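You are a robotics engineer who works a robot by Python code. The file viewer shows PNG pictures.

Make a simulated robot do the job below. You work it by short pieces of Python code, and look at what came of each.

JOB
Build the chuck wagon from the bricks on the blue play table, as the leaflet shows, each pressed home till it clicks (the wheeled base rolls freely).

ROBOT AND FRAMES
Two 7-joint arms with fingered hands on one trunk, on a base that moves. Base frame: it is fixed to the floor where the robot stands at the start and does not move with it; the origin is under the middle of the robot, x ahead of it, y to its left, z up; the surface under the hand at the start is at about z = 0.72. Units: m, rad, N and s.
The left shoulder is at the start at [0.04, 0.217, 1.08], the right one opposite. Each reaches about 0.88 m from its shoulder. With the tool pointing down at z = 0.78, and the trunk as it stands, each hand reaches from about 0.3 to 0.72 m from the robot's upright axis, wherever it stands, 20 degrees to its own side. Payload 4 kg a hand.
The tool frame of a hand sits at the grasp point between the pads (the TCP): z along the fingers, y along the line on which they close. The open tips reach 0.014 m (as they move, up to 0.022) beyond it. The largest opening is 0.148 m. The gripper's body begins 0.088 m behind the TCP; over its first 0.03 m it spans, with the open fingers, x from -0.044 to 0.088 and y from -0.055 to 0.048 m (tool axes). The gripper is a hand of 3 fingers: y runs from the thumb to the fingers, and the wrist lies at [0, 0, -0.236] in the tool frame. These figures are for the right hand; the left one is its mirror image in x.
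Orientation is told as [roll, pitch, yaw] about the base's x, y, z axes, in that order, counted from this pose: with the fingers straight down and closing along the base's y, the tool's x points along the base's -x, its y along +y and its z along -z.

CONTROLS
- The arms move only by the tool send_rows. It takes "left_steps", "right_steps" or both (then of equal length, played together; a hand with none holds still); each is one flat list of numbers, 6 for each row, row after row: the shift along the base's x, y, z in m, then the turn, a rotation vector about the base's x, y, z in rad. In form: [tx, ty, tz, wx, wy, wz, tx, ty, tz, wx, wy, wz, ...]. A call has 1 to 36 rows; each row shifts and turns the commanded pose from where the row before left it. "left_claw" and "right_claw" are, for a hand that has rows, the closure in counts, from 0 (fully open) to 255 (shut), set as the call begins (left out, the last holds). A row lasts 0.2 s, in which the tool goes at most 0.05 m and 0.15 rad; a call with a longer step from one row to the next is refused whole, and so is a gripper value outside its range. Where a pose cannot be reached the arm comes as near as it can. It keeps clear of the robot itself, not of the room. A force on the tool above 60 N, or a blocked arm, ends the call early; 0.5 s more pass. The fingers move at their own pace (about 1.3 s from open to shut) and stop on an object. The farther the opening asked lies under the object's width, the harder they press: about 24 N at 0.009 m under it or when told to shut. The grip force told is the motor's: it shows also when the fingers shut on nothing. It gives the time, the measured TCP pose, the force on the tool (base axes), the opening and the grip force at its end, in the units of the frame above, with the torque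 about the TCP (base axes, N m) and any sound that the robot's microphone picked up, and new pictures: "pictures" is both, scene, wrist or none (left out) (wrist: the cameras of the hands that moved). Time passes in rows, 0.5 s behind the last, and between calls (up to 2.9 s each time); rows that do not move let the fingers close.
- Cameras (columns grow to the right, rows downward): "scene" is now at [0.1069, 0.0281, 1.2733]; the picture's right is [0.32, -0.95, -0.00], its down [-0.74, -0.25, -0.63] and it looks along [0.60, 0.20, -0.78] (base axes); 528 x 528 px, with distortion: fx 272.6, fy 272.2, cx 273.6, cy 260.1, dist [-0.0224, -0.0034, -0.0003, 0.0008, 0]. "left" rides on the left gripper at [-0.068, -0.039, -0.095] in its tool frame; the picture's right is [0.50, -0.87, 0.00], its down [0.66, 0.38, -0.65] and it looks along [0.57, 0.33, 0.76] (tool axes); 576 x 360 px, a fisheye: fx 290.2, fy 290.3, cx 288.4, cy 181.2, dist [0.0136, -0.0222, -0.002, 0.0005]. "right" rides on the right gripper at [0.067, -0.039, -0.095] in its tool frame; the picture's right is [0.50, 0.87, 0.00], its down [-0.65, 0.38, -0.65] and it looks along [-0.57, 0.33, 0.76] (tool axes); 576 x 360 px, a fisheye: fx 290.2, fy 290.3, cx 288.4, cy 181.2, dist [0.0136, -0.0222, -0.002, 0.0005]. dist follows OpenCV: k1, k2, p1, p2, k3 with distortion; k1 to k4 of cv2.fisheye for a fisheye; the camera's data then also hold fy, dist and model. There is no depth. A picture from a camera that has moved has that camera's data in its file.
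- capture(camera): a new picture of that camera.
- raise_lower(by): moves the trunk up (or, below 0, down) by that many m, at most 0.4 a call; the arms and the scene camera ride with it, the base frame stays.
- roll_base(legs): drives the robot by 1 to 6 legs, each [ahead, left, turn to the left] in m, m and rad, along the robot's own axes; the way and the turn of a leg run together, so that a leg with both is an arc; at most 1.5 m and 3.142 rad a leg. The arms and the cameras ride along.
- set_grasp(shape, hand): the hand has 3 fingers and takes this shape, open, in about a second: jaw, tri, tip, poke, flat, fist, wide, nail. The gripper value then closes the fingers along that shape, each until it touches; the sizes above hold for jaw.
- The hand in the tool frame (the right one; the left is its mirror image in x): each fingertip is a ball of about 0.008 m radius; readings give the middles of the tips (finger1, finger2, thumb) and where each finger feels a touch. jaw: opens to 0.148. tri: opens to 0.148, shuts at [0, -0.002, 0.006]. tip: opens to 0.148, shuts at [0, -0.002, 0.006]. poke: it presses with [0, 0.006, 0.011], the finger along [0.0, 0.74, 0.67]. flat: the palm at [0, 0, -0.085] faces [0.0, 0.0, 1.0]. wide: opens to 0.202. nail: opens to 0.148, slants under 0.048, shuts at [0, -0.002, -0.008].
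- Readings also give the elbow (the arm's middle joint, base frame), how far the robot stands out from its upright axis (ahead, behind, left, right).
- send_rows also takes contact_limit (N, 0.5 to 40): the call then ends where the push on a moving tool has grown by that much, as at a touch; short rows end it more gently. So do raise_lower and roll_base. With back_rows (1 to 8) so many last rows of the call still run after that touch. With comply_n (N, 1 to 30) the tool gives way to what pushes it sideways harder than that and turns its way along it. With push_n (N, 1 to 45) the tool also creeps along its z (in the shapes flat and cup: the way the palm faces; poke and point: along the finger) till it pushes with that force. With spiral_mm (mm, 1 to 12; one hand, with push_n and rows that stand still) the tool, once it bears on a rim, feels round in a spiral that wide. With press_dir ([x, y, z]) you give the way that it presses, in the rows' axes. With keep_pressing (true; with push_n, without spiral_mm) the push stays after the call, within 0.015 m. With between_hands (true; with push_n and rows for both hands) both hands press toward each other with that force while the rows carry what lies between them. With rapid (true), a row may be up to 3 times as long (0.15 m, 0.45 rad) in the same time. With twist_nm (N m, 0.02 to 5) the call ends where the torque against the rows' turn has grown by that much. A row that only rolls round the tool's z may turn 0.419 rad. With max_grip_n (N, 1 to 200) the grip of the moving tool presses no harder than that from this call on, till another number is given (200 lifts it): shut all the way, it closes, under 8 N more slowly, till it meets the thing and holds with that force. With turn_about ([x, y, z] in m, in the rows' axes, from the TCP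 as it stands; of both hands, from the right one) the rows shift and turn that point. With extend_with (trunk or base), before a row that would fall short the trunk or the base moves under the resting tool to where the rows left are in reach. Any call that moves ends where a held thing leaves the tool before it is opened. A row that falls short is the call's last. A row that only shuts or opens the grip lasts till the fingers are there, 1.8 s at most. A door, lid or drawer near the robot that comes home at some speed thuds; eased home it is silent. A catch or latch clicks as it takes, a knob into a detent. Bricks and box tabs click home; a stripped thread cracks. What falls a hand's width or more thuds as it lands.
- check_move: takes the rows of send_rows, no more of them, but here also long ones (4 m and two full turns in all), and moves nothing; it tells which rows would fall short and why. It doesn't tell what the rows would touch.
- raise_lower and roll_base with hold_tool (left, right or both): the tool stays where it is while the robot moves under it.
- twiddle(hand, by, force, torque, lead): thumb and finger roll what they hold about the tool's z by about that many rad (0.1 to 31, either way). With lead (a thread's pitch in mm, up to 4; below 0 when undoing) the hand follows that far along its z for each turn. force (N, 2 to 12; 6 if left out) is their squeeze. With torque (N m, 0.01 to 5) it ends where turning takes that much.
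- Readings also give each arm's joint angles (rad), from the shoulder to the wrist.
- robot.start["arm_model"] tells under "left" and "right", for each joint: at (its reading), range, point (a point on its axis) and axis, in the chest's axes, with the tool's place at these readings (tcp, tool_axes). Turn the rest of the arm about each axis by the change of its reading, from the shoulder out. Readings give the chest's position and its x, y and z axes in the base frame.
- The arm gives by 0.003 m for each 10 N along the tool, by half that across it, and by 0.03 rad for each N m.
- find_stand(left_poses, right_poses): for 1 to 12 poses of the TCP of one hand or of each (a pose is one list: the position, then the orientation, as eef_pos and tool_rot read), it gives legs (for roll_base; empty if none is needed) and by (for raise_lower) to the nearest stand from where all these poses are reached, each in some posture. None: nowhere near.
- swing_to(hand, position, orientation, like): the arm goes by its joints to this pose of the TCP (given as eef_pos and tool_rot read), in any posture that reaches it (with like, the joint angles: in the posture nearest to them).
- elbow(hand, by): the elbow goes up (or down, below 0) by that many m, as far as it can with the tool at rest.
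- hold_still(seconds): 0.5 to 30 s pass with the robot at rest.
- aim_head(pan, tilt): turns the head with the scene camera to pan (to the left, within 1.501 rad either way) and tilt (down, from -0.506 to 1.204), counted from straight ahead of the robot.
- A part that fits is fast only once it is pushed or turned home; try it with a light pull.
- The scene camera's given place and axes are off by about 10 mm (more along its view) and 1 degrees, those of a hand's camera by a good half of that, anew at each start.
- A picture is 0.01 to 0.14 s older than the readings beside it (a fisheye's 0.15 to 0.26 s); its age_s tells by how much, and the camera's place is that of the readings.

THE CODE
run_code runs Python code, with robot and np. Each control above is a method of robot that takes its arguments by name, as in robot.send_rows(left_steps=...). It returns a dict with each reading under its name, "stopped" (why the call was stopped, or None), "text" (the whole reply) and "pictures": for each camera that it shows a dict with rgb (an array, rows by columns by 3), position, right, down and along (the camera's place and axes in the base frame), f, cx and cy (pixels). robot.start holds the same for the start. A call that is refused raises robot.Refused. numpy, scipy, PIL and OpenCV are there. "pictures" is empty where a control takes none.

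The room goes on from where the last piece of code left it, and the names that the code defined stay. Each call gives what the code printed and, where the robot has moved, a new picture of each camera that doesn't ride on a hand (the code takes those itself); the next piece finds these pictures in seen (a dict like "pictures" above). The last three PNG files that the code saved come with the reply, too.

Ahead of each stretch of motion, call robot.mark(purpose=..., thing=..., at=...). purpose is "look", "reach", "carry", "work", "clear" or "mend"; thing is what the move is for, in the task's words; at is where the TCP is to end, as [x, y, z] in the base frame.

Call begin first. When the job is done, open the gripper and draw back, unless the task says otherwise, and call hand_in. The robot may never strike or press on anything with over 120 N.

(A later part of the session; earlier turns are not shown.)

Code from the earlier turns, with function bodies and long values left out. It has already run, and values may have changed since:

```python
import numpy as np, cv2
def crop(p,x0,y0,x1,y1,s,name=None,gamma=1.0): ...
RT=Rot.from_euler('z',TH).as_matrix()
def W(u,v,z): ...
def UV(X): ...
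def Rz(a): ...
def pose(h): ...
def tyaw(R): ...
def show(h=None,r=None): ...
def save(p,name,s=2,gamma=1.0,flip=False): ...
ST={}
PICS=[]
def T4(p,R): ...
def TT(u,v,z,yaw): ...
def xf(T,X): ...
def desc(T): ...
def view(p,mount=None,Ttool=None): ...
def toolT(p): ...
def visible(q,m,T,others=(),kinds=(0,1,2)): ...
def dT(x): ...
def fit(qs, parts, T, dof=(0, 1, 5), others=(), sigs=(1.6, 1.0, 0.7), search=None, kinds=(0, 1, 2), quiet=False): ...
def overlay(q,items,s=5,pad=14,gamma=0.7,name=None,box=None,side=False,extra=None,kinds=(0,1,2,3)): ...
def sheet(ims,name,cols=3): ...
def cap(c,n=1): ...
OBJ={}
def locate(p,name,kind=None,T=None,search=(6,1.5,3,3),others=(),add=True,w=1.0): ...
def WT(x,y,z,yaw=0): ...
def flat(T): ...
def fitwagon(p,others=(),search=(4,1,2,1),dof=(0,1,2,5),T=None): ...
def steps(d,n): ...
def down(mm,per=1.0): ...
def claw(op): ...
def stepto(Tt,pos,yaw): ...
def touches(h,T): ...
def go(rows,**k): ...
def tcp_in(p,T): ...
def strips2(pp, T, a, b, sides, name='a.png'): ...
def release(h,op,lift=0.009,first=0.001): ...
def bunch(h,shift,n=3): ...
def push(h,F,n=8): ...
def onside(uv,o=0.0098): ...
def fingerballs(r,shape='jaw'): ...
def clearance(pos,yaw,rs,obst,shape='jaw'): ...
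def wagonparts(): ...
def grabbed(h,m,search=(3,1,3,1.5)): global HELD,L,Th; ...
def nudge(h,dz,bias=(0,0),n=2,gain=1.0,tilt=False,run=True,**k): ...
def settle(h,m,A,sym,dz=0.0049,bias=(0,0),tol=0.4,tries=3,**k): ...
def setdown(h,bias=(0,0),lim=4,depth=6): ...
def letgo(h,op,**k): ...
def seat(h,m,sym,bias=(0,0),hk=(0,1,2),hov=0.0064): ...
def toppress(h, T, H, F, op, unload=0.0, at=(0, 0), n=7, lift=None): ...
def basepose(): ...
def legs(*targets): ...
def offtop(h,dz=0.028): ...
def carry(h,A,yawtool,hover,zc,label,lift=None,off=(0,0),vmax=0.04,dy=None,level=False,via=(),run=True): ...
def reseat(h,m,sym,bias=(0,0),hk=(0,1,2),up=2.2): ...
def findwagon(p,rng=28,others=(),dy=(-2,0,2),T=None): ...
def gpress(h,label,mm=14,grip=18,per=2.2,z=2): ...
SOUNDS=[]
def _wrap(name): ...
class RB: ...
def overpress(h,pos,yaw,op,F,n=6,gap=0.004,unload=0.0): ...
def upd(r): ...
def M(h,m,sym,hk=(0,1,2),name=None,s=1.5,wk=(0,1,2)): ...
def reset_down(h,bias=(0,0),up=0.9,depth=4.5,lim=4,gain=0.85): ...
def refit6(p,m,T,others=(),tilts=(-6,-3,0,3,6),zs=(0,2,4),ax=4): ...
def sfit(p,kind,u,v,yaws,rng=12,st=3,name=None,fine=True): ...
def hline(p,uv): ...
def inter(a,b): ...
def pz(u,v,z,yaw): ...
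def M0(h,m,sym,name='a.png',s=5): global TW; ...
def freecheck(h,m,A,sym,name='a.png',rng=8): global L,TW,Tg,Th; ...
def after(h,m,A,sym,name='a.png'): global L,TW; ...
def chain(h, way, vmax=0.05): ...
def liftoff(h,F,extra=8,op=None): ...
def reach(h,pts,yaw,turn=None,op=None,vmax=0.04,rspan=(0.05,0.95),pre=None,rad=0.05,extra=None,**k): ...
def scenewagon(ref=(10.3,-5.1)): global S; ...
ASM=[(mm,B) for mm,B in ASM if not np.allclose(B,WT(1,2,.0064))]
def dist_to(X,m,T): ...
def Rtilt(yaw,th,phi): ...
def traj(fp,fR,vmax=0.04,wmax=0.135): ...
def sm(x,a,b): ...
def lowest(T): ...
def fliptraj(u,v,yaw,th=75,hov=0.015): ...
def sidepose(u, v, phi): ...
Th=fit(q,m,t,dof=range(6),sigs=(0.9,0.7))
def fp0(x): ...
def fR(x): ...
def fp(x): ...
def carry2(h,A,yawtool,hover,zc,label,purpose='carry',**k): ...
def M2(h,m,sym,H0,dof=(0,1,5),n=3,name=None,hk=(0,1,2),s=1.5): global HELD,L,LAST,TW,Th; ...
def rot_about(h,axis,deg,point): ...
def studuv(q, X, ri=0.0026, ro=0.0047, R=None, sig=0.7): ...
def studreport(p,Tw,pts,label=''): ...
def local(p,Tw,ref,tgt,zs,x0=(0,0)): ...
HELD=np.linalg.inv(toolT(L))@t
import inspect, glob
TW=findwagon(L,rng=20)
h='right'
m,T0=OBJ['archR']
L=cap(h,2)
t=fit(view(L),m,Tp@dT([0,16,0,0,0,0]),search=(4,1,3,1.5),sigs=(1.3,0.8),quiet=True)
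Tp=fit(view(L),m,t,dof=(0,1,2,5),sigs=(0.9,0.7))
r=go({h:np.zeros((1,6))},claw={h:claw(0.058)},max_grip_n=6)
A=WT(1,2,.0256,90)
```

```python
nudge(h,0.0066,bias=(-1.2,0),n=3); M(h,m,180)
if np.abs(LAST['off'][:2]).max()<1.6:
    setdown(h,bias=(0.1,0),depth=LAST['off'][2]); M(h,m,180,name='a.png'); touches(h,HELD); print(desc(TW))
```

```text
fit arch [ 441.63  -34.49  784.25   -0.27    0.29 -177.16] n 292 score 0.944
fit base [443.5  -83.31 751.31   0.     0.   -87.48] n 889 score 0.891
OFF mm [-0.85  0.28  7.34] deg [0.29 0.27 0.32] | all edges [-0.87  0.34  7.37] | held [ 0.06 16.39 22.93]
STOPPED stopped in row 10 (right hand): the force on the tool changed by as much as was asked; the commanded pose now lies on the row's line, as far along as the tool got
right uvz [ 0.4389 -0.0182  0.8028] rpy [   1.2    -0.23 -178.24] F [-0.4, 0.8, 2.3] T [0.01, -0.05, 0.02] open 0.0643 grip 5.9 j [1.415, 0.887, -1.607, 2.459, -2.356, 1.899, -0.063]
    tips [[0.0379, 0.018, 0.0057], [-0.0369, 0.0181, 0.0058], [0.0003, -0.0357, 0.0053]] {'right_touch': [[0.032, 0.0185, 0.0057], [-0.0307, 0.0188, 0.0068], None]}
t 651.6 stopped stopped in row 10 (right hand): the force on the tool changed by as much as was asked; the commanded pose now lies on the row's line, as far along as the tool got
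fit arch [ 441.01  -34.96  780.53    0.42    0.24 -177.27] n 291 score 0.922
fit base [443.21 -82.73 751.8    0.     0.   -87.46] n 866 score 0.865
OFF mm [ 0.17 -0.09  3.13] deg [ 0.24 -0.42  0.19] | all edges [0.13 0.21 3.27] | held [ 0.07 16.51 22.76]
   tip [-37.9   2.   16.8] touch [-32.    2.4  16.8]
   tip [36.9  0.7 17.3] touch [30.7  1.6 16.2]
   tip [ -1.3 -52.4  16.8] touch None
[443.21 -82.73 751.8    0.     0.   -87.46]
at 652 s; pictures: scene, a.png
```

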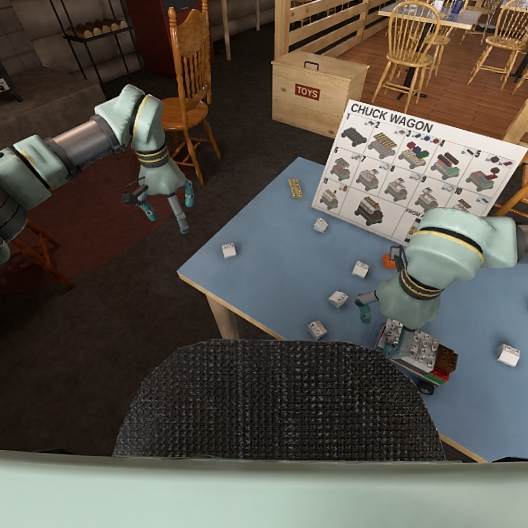

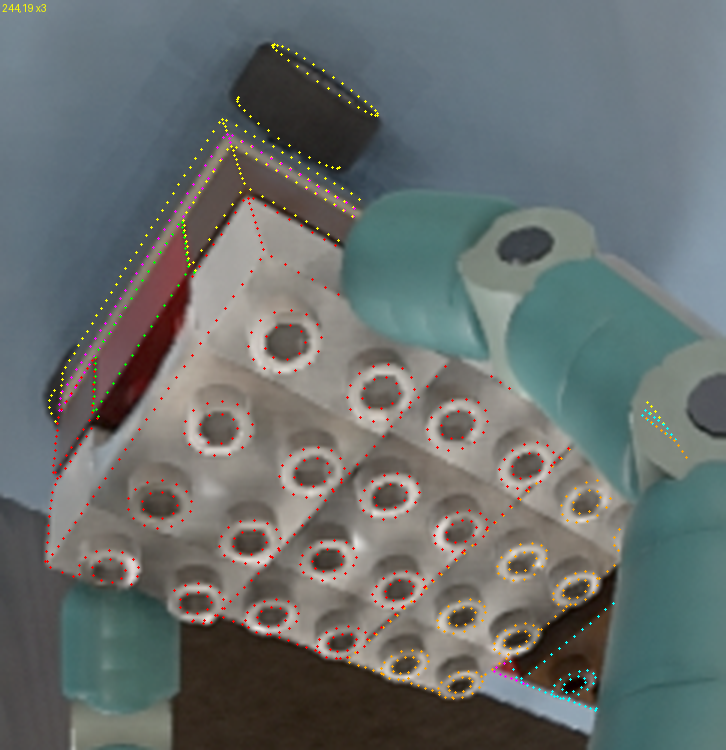

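```python
r=gpress(h,'white arch brick',mm=17,grip=200,per=2.5)
after(h,m,A,180); print(desc(TW))
```

```text
right uvz [ 0.4405 -0.0188  0.7896] rpy [   1.32   -0.11 -178.12] F [0.0, 0.2, 8.7] T [-0.17, -0.09, 0.09] open 0.0618 grip 0.0 j [1.388, 0.881, -1.63, 2.443, -2.393, 1.88, -0.061]
    tips [[0.0365, 0.0194, 0.006], [-0.037, 0.0205, 0.0061], [0.0004, -0.0372, 0.0063]] {'right_touch': [[0.0314, 0.0205, 0.006], [-0.0321, 0.0201, 0.0063], None]}
t 654.4 stopped None
HEARD None
fit base [442.98 -84.44 752.27   0.     0.   -87.46] n 781 score 0.827
   tip [37.  -1.7  5.9] touch [31.9 -2.7  6. ]
   tip [-36.5  -1.9   6. ] touch [-31.6  -1.5   5.8]
   tip [ 1.6 55.4  4.4] touch None
[442.98 -84.44 752.27   0.     0.   -87.46]
at 655 s; pictures: scene, a.png
```

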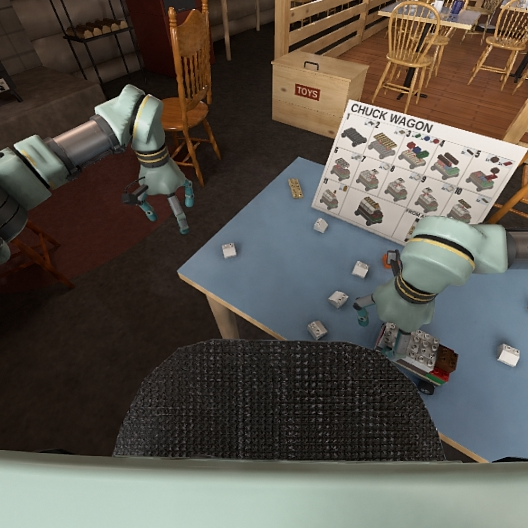

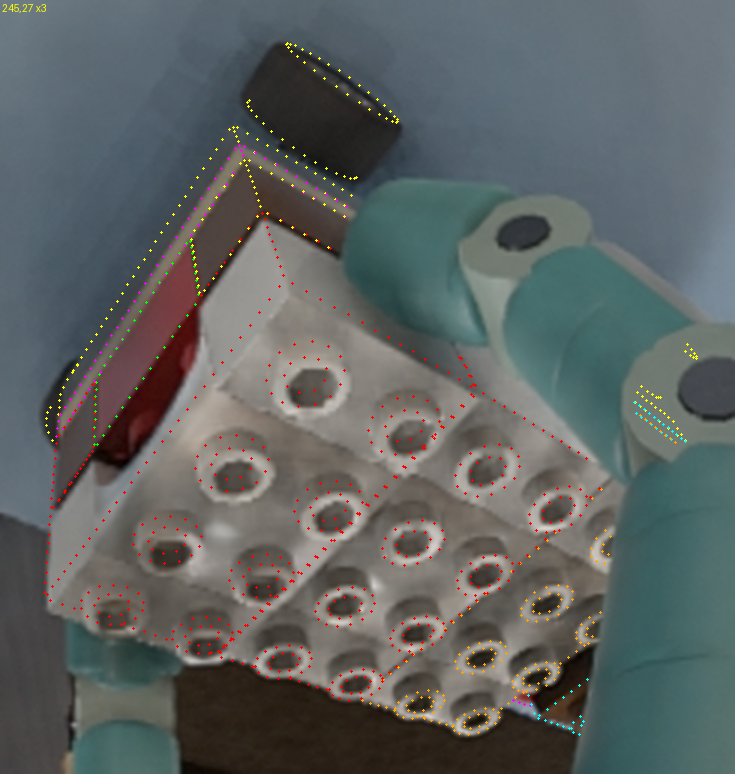

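```python
robot.mark(purpose='work',thing='white arch brick',at=(xf(TW@A,[0,0,0.0192+0.004+0.0153])).tolist())
letgo(h,0.084)
r=go({h:down(-37,13)}); show(h,r)
freecheck(h,m,A,180,rng=20); print(desc(TW))
```

```text
right uvz [ 0.4409 -0.0184  0.7908] rpy [   1.32   -0.23 -178.12] F [-0.1, -0.4, -0.2] T [0.01, -0.02, 0.02] open 0.0829 grip 0.0 j [1.389, 0.881, -1.628, 2.445, -2.389, 1.883, -0.061]
    tips [[0.0418, 0.0247, 0.0059], [-0.0437, 0.0254, 0.0067], [0.0007, -0.0495, 0.0065]] {}
t 659.1 stopped None
right uvz [ 0.4392 -0.0189  0.824 ] rpy [   1.2    -0.17 -178.12] F [-0.1, 0.6, 0.2] T [-0.01, 0.03, 0.0] open 0.0835 grip 0.1 j [1.461, 0.887, -1.576, 2.471, -2.302, 1.932, -0.072]
    tips [[0.0427, 0.0255, 0.006], [-0.0437, 0.0254, 0.0067], [0.0007, -0.0495, 0.0065]] {}
t 660.2 stopped None
fit base [442.6  -91.61 751.97   0.     0.   -87.6 ] n 900 score 0.801
fit arch [ 442.05  -41.19  782.26   -0.59    0.01 -177.6 ] n 315 score 0.898
FREE off [-2.41  1.56  4.69] deg [0.01 0.59 0.01]
[442.6  -91.61 751.97   0.     0.   -87.6 ]
at 660 s; pictures: scene, a.png
```

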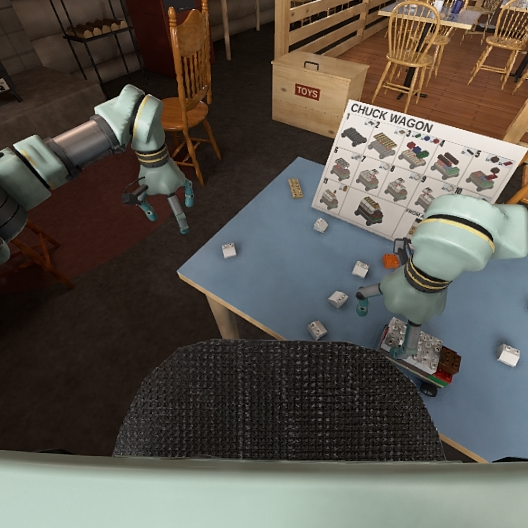

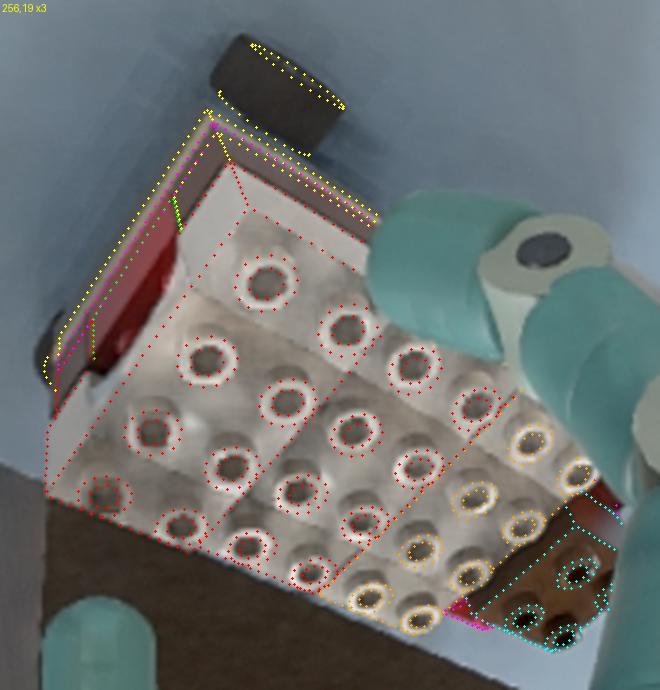

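```python
robot.mark(purpose='mend',thing='white arch brick',at=xf(Th,np.array([0,-22,23.5])*1e-3).tolist())
Tp=flat(Th)
go({h:steps(stepto(toolT(L),xf(Tp,np.array([0,-22.0,23.3])*1e-3),182.4),3)})
L=cap(h,2); o=wagonparts(); t=fit(view(L),m,Tp,search=(3,1,0,1),sigs=(1.2,0.8),quiet=True); Tp=fit(view(L),m,t,dof=(0,1,2,5),sigs=(0.9,0.7)); e=tcp_in(L,Tp)-[0,-22,23.3]; print('err',e.round(2)); show(h,ST) if False else None
print(ST[h+'_wrist_force'],ST.get(h+'_touch'))
overlay(view(L),[(m,Tp)]+wagonparts(),s=3,name='a.png')
```

```text
fit arch [ 441.39  -41.05  779.17    0.      0.   -177.43] n 318 score 0.909
err [-0.55 -1.08  1.69]
[0.4, 0.0, 0.4] None
at 661 s; pictures: scene, a.png
```

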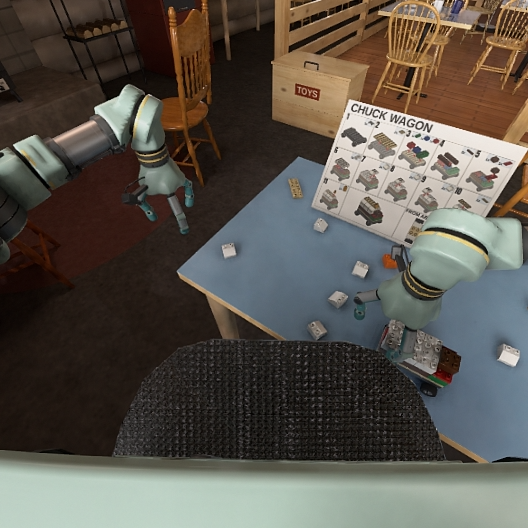

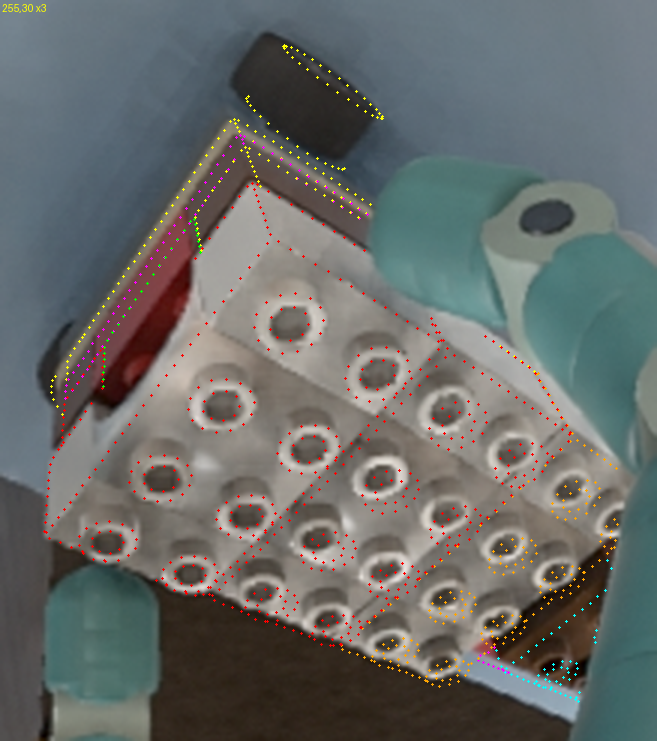

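```python
Lold=PICS[-2]
freecheck(h,m,A,180,rng=8); print(desc(TW))
REF=[(x,y,.0448) for x in (2.5,3.5) for y in (.5,1.5,2.5,3.5)]; TG=[(x,y,.0448) for x in (.5,1.5) for y in (.5,1.5,2.5,3.5)]
print(local(L,TW,REF,TG,(2,3,4,5)).round(2))
```

```text
fit base [443.33 -88.67 751.16   0.     0.   -87.54] n 926 score 0.886
fit arch [ 441.22  -40.88  779.02   -0.97   -0.29 -177.69] n 316 score 0.908
FREE off [ 0.16 -0.06  2.26] deg [-0.29  0.97 -0.15]
[443.33 -88.67 751.16   0.     0.   -87.54]
[[-0.24 -0.17  2.    0.53]
 [ 1.7  -1.7   3.    1.  ]
 [ 1.05 -1.25  4.    1.1 ]
 [ 0.46 -0.6   5.    1.11]]
at 661 s; pictures: a.png
```

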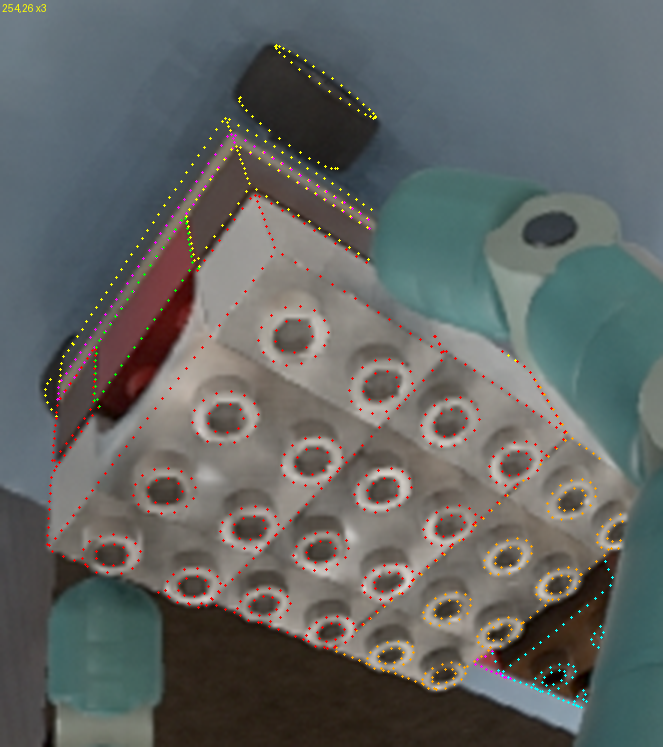

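```python
REF=[(x,y,.0488) for x in (2.5,3.5) for y in (.5,1.5,2.5,3.5)]; TG=[(x,y,.0488) for x in (.5,1.5) for y in (.5,1.5,2.5,3.5)]
print(local(L,TW,REF,TG,(1,2,2.5,3,4)).round(2))
Pold=[p for p in PICS if p['cam']=='right'][-3]; print(Pold['id'],UV(toolT(Pold)[:3,3]))
t=fitwagon(Pold,others=[(m,Th)],search=(2,1,1,1),T=TW); print(local(Pold,t,REF,TG,(1,2,2.5,3,4)).round(2))
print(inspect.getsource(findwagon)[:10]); src=''.join(open(f).read() for f in sorted(glob.glob('lib*.py'))); i=src.find('def fitwagon'); print(src[i:i+700]); i=src.rfind('def fit('); print(src[i:i+2600])
```

```text
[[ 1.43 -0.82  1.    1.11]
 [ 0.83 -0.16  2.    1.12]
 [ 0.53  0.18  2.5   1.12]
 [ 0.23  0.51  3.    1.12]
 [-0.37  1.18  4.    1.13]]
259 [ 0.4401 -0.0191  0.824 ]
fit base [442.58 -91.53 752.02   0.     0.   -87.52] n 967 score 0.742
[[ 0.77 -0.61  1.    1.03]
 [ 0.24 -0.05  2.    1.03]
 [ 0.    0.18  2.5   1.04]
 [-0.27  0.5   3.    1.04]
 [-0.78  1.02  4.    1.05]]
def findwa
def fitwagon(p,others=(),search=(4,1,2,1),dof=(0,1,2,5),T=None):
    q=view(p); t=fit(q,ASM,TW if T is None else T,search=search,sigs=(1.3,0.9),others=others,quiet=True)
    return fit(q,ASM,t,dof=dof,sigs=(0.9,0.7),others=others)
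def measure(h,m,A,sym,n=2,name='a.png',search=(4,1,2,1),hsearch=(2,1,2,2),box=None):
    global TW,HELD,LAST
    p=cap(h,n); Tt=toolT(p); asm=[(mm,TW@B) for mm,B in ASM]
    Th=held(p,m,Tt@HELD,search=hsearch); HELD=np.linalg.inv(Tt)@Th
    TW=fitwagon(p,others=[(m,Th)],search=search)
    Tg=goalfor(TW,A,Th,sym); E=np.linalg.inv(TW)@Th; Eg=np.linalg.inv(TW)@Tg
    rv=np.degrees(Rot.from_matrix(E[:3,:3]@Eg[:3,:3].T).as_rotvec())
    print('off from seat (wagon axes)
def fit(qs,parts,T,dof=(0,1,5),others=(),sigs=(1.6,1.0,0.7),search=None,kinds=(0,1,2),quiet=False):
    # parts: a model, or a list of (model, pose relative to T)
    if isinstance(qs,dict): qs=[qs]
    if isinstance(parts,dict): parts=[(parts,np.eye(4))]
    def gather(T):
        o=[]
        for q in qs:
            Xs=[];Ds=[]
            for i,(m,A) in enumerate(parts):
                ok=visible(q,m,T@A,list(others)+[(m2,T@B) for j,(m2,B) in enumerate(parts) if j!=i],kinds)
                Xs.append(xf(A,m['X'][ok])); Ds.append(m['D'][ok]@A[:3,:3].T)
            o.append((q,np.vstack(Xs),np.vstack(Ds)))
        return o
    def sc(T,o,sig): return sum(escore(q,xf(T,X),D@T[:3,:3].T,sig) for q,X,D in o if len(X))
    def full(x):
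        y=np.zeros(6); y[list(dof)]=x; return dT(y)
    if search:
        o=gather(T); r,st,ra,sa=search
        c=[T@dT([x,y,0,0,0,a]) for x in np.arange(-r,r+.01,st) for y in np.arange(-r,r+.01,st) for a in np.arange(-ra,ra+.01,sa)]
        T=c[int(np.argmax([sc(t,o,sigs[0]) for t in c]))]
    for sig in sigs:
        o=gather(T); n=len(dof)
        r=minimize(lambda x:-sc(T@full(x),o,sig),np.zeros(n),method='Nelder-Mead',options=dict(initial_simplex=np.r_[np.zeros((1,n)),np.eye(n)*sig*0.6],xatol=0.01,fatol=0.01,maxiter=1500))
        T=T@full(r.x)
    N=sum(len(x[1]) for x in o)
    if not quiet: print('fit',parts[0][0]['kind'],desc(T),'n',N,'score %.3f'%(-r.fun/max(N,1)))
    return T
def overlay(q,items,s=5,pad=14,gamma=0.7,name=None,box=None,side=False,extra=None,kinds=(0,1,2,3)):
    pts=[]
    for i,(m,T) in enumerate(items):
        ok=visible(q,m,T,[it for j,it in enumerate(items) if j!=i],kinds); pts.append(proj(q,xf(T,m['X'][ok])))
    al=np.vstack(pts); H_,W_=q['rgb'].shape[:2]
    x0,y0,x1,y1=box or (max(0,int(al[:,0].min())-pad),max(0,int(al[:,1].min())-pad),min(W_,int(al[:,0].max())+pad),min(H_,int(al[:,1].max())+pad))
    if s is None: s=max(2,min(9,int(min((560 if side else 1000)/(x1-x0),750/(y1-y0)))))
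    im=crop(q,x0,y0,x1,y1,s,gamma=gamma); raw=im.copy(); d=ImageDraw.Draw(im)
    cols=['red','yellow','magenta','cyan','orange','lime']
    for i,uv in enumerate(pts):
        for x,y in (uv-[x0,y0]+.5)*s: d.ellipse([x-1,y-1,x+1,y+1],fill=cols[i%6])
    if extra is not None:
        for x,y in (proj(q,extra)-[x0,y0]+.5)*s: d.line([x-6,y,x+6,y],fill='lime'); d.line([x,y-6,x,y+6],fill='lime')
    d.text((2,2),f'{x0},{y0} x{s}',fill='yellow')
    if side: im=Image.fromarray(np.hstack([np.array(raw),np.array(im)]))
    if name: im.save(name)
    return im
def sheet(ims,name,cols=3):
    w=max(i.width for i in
at 661 s; pictures: none, as the robot has not moved
```

```python
pos=xf(TW@A,[0,-0.0008,0.0192+0.0026+0.004+0.0153]); print(UV(pos),UV(xf(TW@A,[0,0,0])))
robot.mark(purpose='work',thing='white arch brick',at=pos.tolist())
r=overpress(h,pos,182.5,0.008,30,n=6)
after(h,m,A,180); print(desc(TW))
```

```text
[ 0.4413 -0.0415  0.8179] [ 0.4413 -0.0407  0.7768]
over at [ 0.4404 -0.0413  0.8221] wanted [ 0.4413 -0.0415  0.8219]
   ## heard click
right uvz [ 0.4415 -0.0405  0.8107] rpy [  -0.17    0.06 -177.66] F [0.0, -0.6, 19.0] T [-0.05, -0.03, 0.03] open 0.0105 grip 7.6 j [1.417, 0.981, -1.593, 2.51, -2.346, 1.878, -0.108]
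    tips [[0.0055, 0.0032, 0.0019], [-0.0058, 0.0029, 0.0019], [-0.0004, -0.0085, 0.0035]] {'right_touch': [None, None, [0.001, -0.0065, 0.0089]], 'heard': 'click'}
t 665.4 stopped None
HEARD click
fit base [443.81 -90.78 752.92   0.     0.   -87.76] n 1003 score 0.797
   tip [ 5.7 -0.9 30.3] touch None
   tip [-5.6 -0.6 30.3] touch None
   tip [-0.2 10.8 28.8] touch [ 1.2  8.8 23.4]
[443.81 -90.78 752.92   0.     0.   -87.76]
at 665 s; pictures: scene, a.png
```

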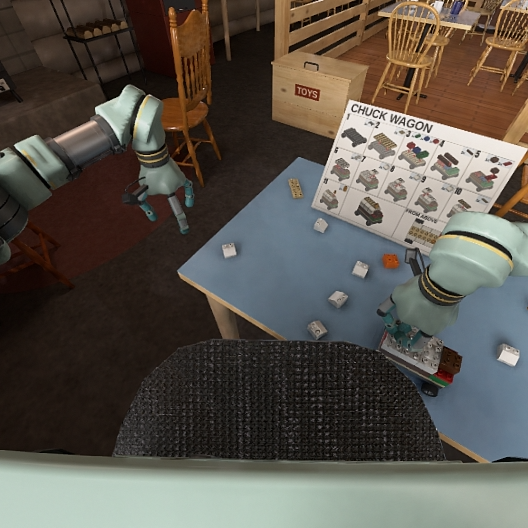

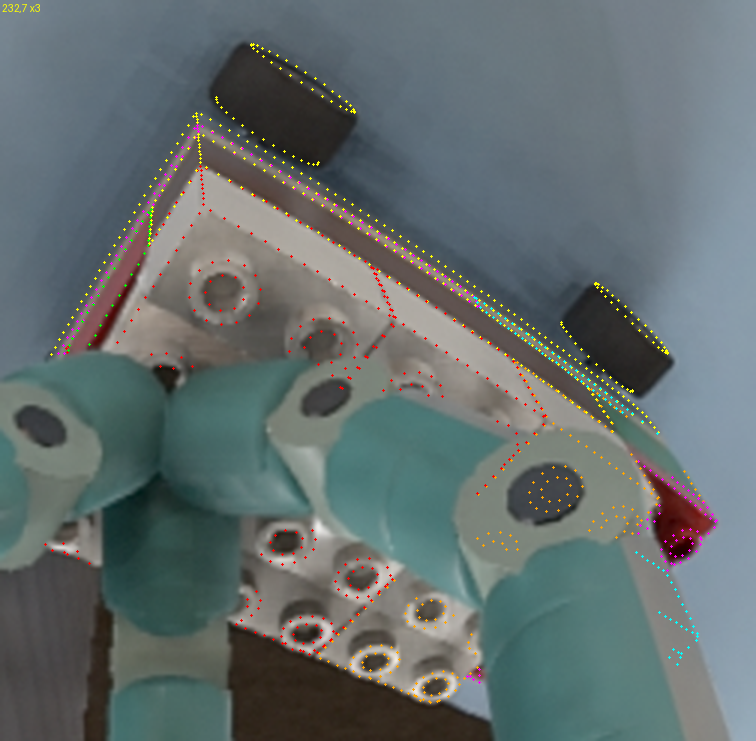

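```python
ASM.append((m,A))
robot.mark(purpose='clear',thing='white arch brick',at=(pose(h)[0]+[0,0,0.03]).tolist())
r=liftoff(h,19,extra=26,op=0.0); show(h,r)
L=cap(h,2); TW=findwagon(L,rng=12); print(desc(TW)); overlay(view(L),wagonparts(),s=3,name='a.png')
print(SOUNDS[-3:])
```

```text
STOPPED stopped in row 4 (right hand): the held thing left the tool; the commanded pose is now the measured one
right uvz [ 0.4433 -0.0417  0.8351] rpy [  -0.17   -0.06 -177.66] F [0.0, -0.3, -0.5] T [0.0, -0.01, -0.03] open 0.0 grip 5.4 j [1.473, 0.986, -1.552, 2.525, -2.276, 1.918, -0.12]
    tips [[0.0074, 0.004, 0.0062], [-0.0074, 0.0041, 0.0055], [0.0006, -0.0092, 0.0063]] {}
t 666.9 stopped stopped in row 4 (right hand): the held thing left the tool; the commanded pose is now the measured one
fit base [ 445.48 -104.93  751.53    0.      0.    -87.99] n 1295 score 0.378
[ 445.48 -104.93  751.53    0.      0.    -87.99]
[(587.3, 'click'), (605.9, 'click'), (665.4, 'click')]
at 667 s; pictures: scene, a.png
```

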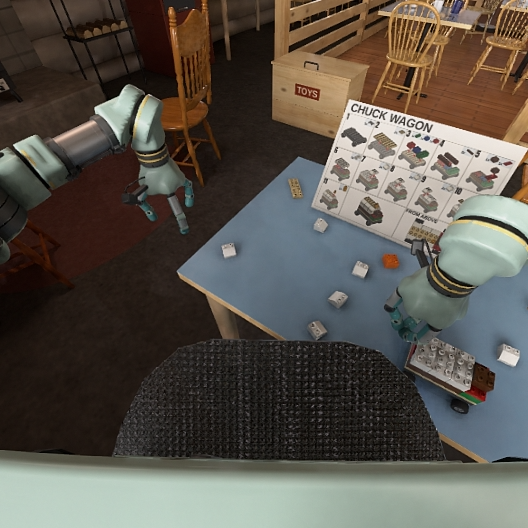

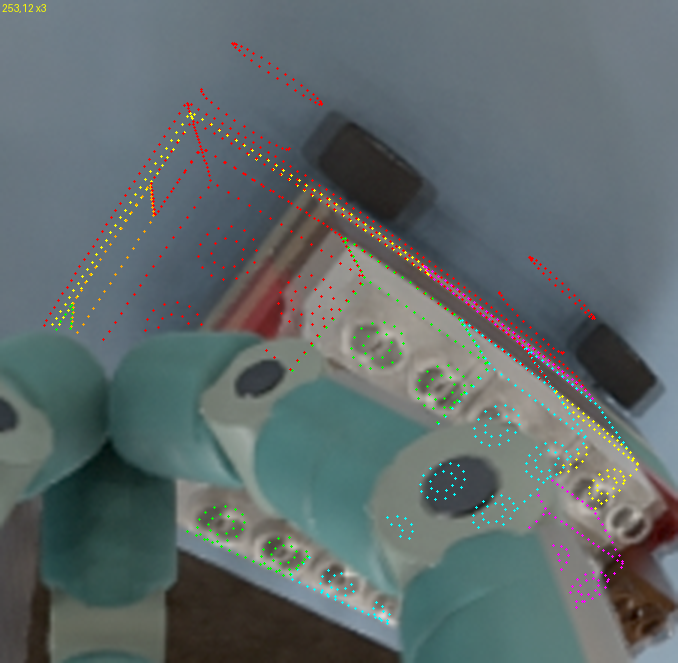

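```python
L=cap(h,2); save(L,'b.png'); TW=findwagon(L,rng=40,T=TT(0.4465,-0.155,0.7515,-87.6)); print(desc(TW)); overlay(view(L),wagonparts(),s=3,name='a.png')
S=cap('scene',2); crop(S,330,260,528,460,4).save('c.png')
```

```text
fit base [ 446.73 -144.15  752.28    0.      0.    -88.09] n 1329 score 0.703
[ 446.73 -144.15  752.28    0.      0.    -88.09]
at 667 s; pictures: b.png, a.png, c.png
```

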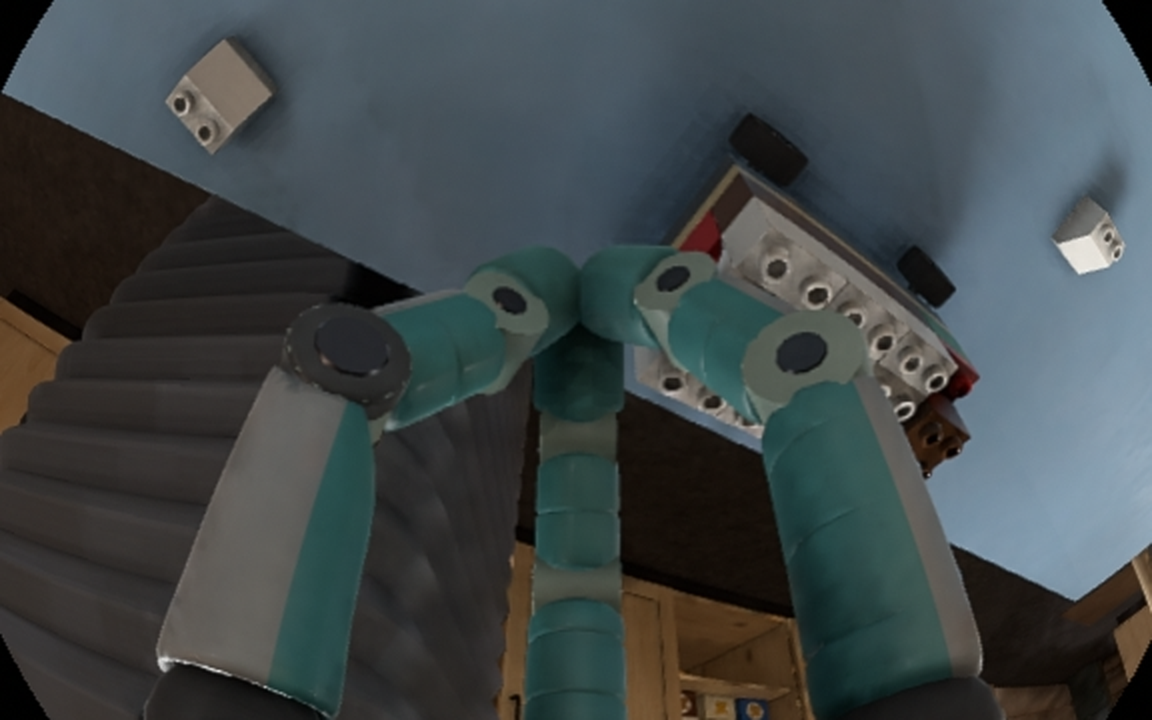

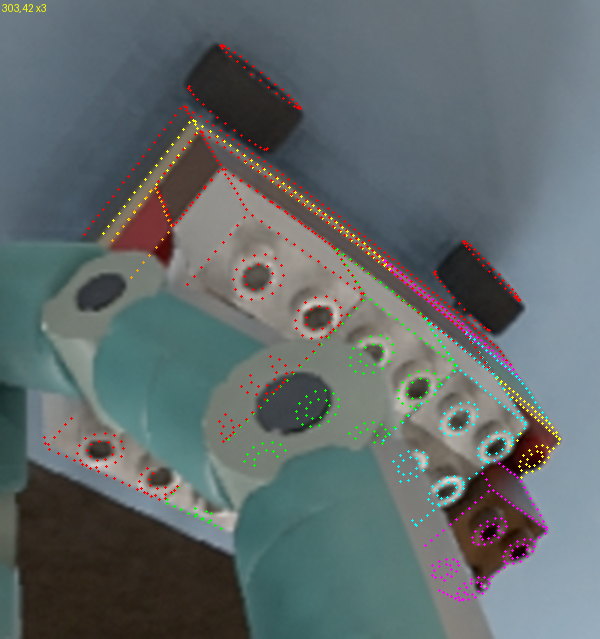

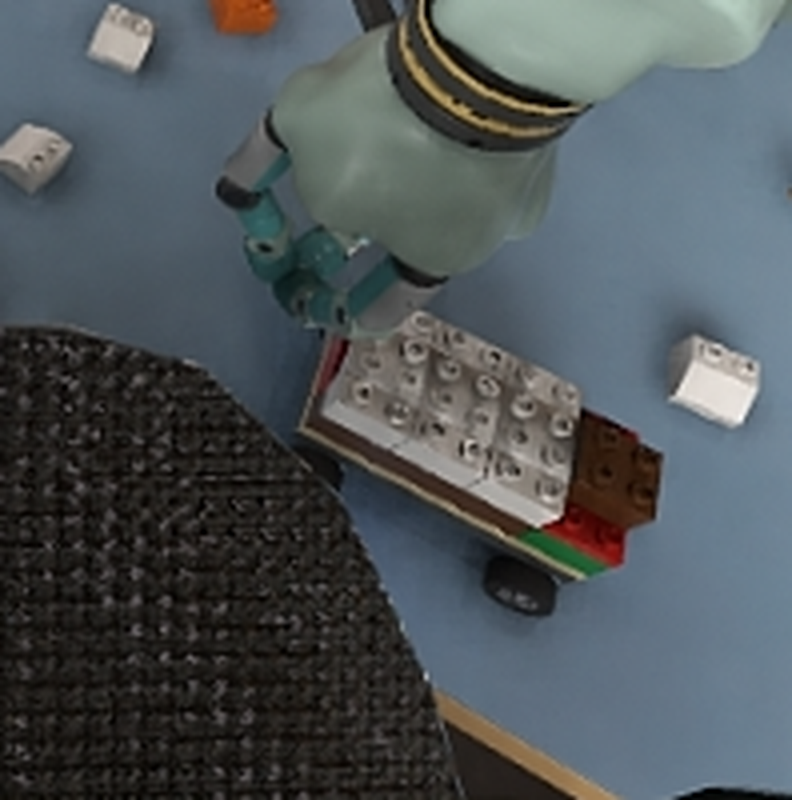

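```python
robot.mark(purpose='clear',thing='white arch brick',at=W(0.59,-0.33,0.85).tolist())
p0=pose('right')[0]
r=reach('right',[p0+[0,0,0.025],W(0.53,-0.18,0.87),W(0.59,-0.33,0.85)],125)
robot.mark(purpose='reach',thing='white slope brick',at=W(0.68,0.245,0.742).tolist())
lg=legs((0.076,-0.055,3)); print(lg)
r=upd(robot.roll_base(legs=lg,hold_tool='right')); print(r['stopped'],basepose()); show('right',r); print(UV(pose('left')[0]),tyaw(pose('left')[1]))
```

```text
turn -57 rows 11
{'right': 'every row is in reach'}
right uvz [ 0.5889 -0.3288  0.8482] rpy [  0.23   0.06 124.97] F [-0.8, -0.1, -0.9] T [0.0, 0.01, 0.02] open 0.0 grip 23.9 j [1.477, 1.773, -1.482, 2.002, -2.168, 1.895, -0.414]
    tips [[0.0051, 0.0026, 0.0049], [-0.0043, 0.0032, 0.0048], [-0.0007, -0.0059, 0.006]] {}
t 670.8 stopped None
[[0.006838937772035314, -0.04073037331902194, -0.5178220516489979]]
None [ 0.0768 -0.0555  2.9325]
right uvz [ 0.5877 -0.3317  0.8485] rpy [ -0.06  -0.11 124.69] F [0.3, 1.1, -0.5] T [0.03, -0.02, 0.02] open 0.0 grip 24.2 j [1.51, 0.923, -1.504, 1.77, -2.236, 1.941, -0.339]
    tips [[0.0051, 0.0026, 0.0049], [-0.0043, 0.0032, 0.0048], [-0.0007, -0.0059, 0.006]] {}
t 675.7 stopped None
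[0.6543 0.226  0.8296] -172.4498725585418
at 676 s; pictures: scene
```

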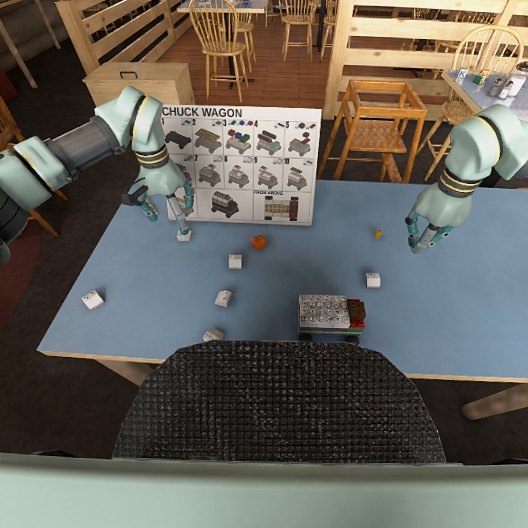

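```python
h='left'; r=upd(robot.set_grasp(shape='nail',hand='left')); show(h,r)
m=OBJ['s1'][0]; L=cap(h,2); Tp=locate(L,'s1',search=(10,2,6,3)); overlay(view(L),[(m,Tp)],s=5,name='a.png'); save(L,'b.png')
```

```text
left uvz [0.6541 0.2259 0.8297] rpy [  -0.17    0.29 -172.22] F [-0.5, 0.1, 0.9] T [0.03, 0.0, 0.04] open 0.1427 grip 0.0 j [1.421, 0.618, -1.377, 1.325, -2.388, 2.005, 1.677]
    tips [[-0.0697, 0.041, 0.0055], [0.0703, 0.0412, 0.0056], [0.0006, -0.081, 0.0067]] {}
t 676.6 stopped None
266 s1 [685.68 234.4  718.17   0.     0.   -85.92] (np.float64(0.89), 176)
at 677 s; pictures: scene, a.png, b.png
```

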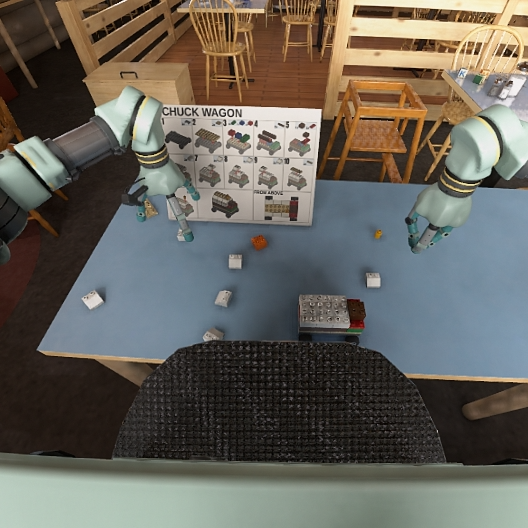

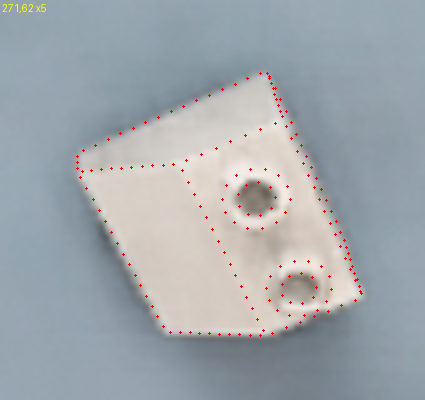

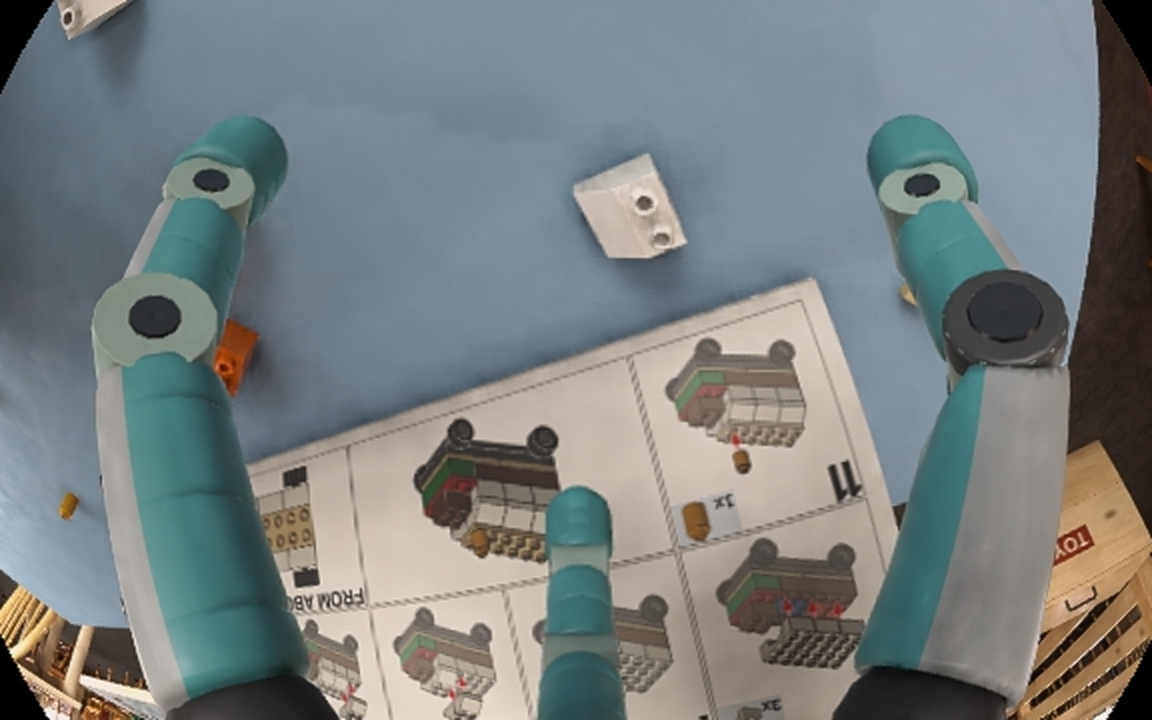

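```python
off=np.array([-8,-8,20.3]); yaw=desc(Tp)[5]+240
robot.mark(purpose='reach',thing='white slope brick',at=xf(Tp,off*1e-3).tolist())
Tp[2,3]=0.7193
r=reach(h,[xf(Tp,(off+[0,0,35])*1e-3),xf(Tp,(off+[0,0,9])*1e-3)],yaw,op=0.028,rspan=(0,0.8))
L=cap(h,3); t=fit(view(L),m,Tp,search=(3,1,2,1),sigs=(1.2,0.8),quiet=True); Tp=fit(view(L),m,t,dof=(0,1,2,5),sigs=(0.9,0.7)); print(tcp_in(L,Tp)); touches(h,np.linalg.inv(toolT(L))@Tp)
overlay(view(L),[(m,Tp)],s=5,name='a.png',pad=30)
```

```text
turn -34 rows 7
{'left': 'every row is in reach'}
left uvz [0.678  0.2419 0.7503] rpy [  0.    -0.17 154.19] F [-0.7, 1.0, 0.1] T [0.0, 0.0, 0.01] open 0.0283 grip 1.7 j [1.354, 0.553, -1.461, 1.103, -2.292, 1.787, 1.058]
    tips [[-0.0188, 0.0106, -0.0077], [0.0194, 0.0116, -0.008], [-0.0002, -0.0246, -0.0078]] {}
t 678.7 stopped None
fit slope [685.37 234.16 718.57   0.     0.   -86.36] n 150 score 0.676
[-6.7486 -6.5343 30.7957]
at 679 s; pictures: scene, a.png
```

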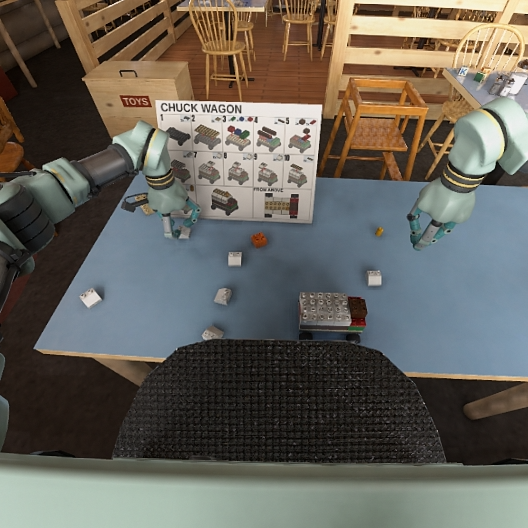

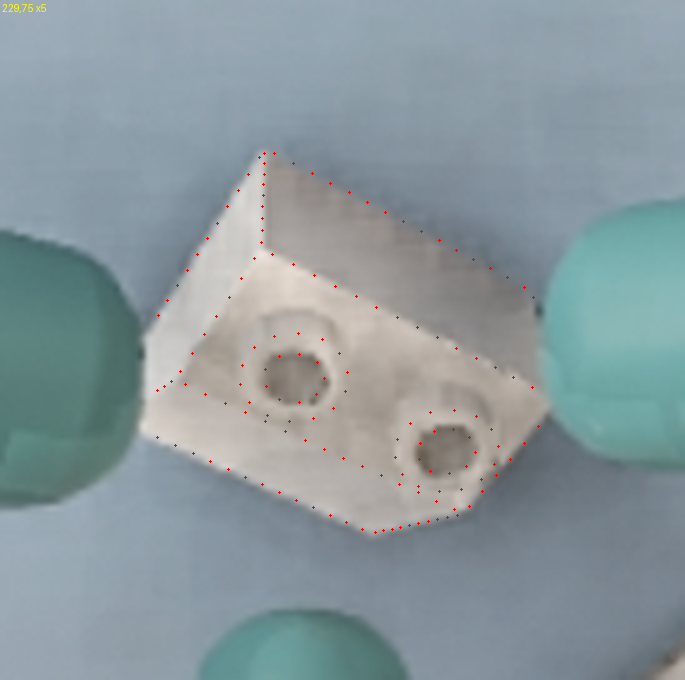

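```python
d=stepto(toolT(L),xf(Tp,np.array([-8,-7.8,25.8])*1e-3),desc(Tp)[5]+240)
r=go({h:steps(d,2)},claw={h:claw(0.009)},max_grip_n=5); show(h,r)
L=cap(h,3); t=fit(view(L),m,Tp,search=(1,1,0,1),sigs=(1.1,0.8),quiet=True); T2=fit(view(L),m,t,dof=(0,1,5),sigs=(0.9,0.7)); print(tcp_in(L,T2),tcp_in(L,Tp))
print((xf(np.linalg.inv(T2)@toolT(L),np.array(ST[h+'_fingertips']))*1000).round(1))
overlay(view(L),[(m,T2)],s=5,name='a.png',pad=50)
```

```text
left uvz [0.6772 0.2424 0.744 ] rpy [  0.23   0.29 153.39] F [-0.2, -0.8, 0.4] T [-0.05, -0.03, 0.03] open 0.012 grip 3.9 j [1.34, 0.562, -1.456, 1.115, -2.292, 1.768, 1.056]
    tips [[-0.0106, 0.0063, -0.0099], [0.0105, 0.0057, -0.0101], [-0.0005, -0.0119, -0.0091]] {}
t 679.8 stopped None
fit slope [685.77 233.79 718.57   0.     0.   -87.41] n 32 score 0.720
[-8.2019 -8.0014 25.0075] [-7.9585 -7.4742 25.0075]
[[ -7.9 -20.4  34.9]
 [  1.9  -1.7  35.2]
 [-18.9  -2.7  34.1]]
at 680 s; pictures: scene, a.png
```

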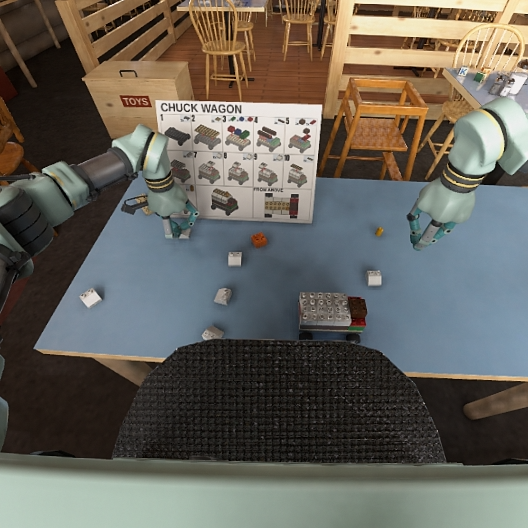

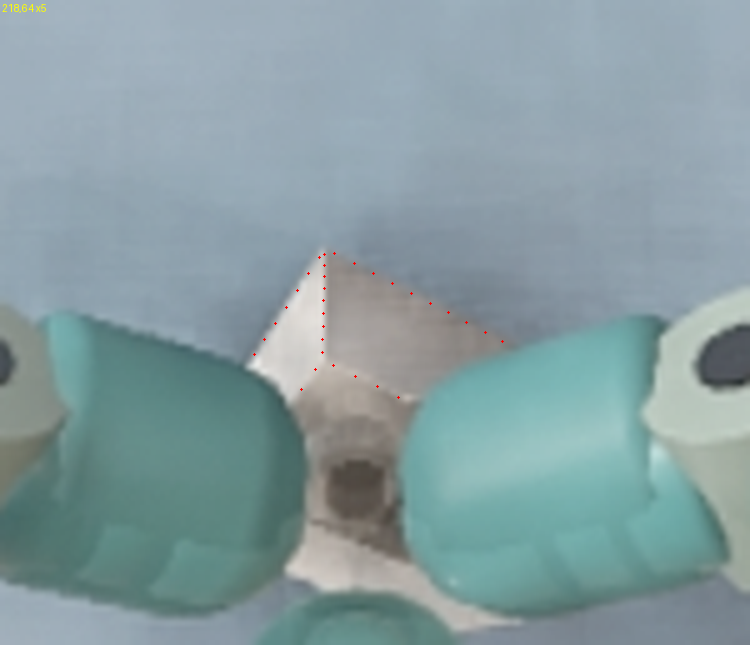

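```python
q=view(L); Tt=toolT(L); ims=[]
for sy,rel in [(-8,240),(8,300),(-8,120),(-8,0),(8,60)]:
    # hand yaw = slope yaw + rel, TCP over the stud (-8,sy)
    R=RT@Rz(tyaw(Tt[:3,:3])-rel); T=T4(Tt[:3,3]-R@np.array([-8,sy,19.0])*1e-3,R)
    ok=visible(q,m,T,[],(0,1,2)); print(sy,rel,ok.sum())
    ims.append(overlay(q,[(m,T)],s=3,box=(200,30,380,200)))
sheet(ims,'a.png')
i=src.rfind('def fmask'); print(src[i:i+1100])
```

```text
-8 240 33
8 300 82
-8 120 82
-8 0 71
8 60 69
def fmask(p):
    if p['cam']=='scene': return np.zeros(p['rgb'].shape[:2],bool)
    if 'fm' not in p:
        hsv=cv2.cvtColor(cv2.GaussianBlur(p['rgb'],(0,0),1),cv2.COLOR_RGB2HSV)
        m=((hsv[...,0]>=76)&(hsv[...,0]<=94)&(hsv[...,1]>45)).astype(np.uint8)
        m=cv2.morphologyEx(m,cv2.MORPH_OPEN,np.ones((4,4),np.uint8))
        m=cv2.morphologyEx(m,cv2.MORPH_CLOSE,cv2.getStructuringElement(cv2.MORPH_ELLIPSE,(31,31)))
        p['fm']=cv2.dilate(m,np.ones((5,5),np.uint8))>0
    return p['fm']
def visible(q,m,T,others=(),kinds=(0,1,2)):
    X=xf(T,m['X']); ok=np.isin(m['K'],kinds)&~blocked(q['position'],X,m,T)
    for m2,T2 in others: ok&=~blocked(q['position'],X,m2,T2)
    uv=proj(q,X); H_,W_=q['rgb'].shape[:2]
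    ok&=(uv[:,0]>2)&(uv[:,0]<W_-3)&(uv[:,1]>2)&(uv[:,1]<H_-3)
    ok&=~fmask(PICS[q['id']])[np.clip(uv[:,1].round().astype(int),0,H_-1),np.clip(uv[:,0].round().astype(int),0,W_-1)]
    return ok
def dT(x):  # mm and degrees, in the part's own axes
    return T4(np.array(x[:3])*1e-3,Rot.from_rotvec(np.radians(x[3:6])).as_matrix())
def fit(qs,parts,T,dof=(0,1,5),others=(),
at 680 s; pictures: a.png
```

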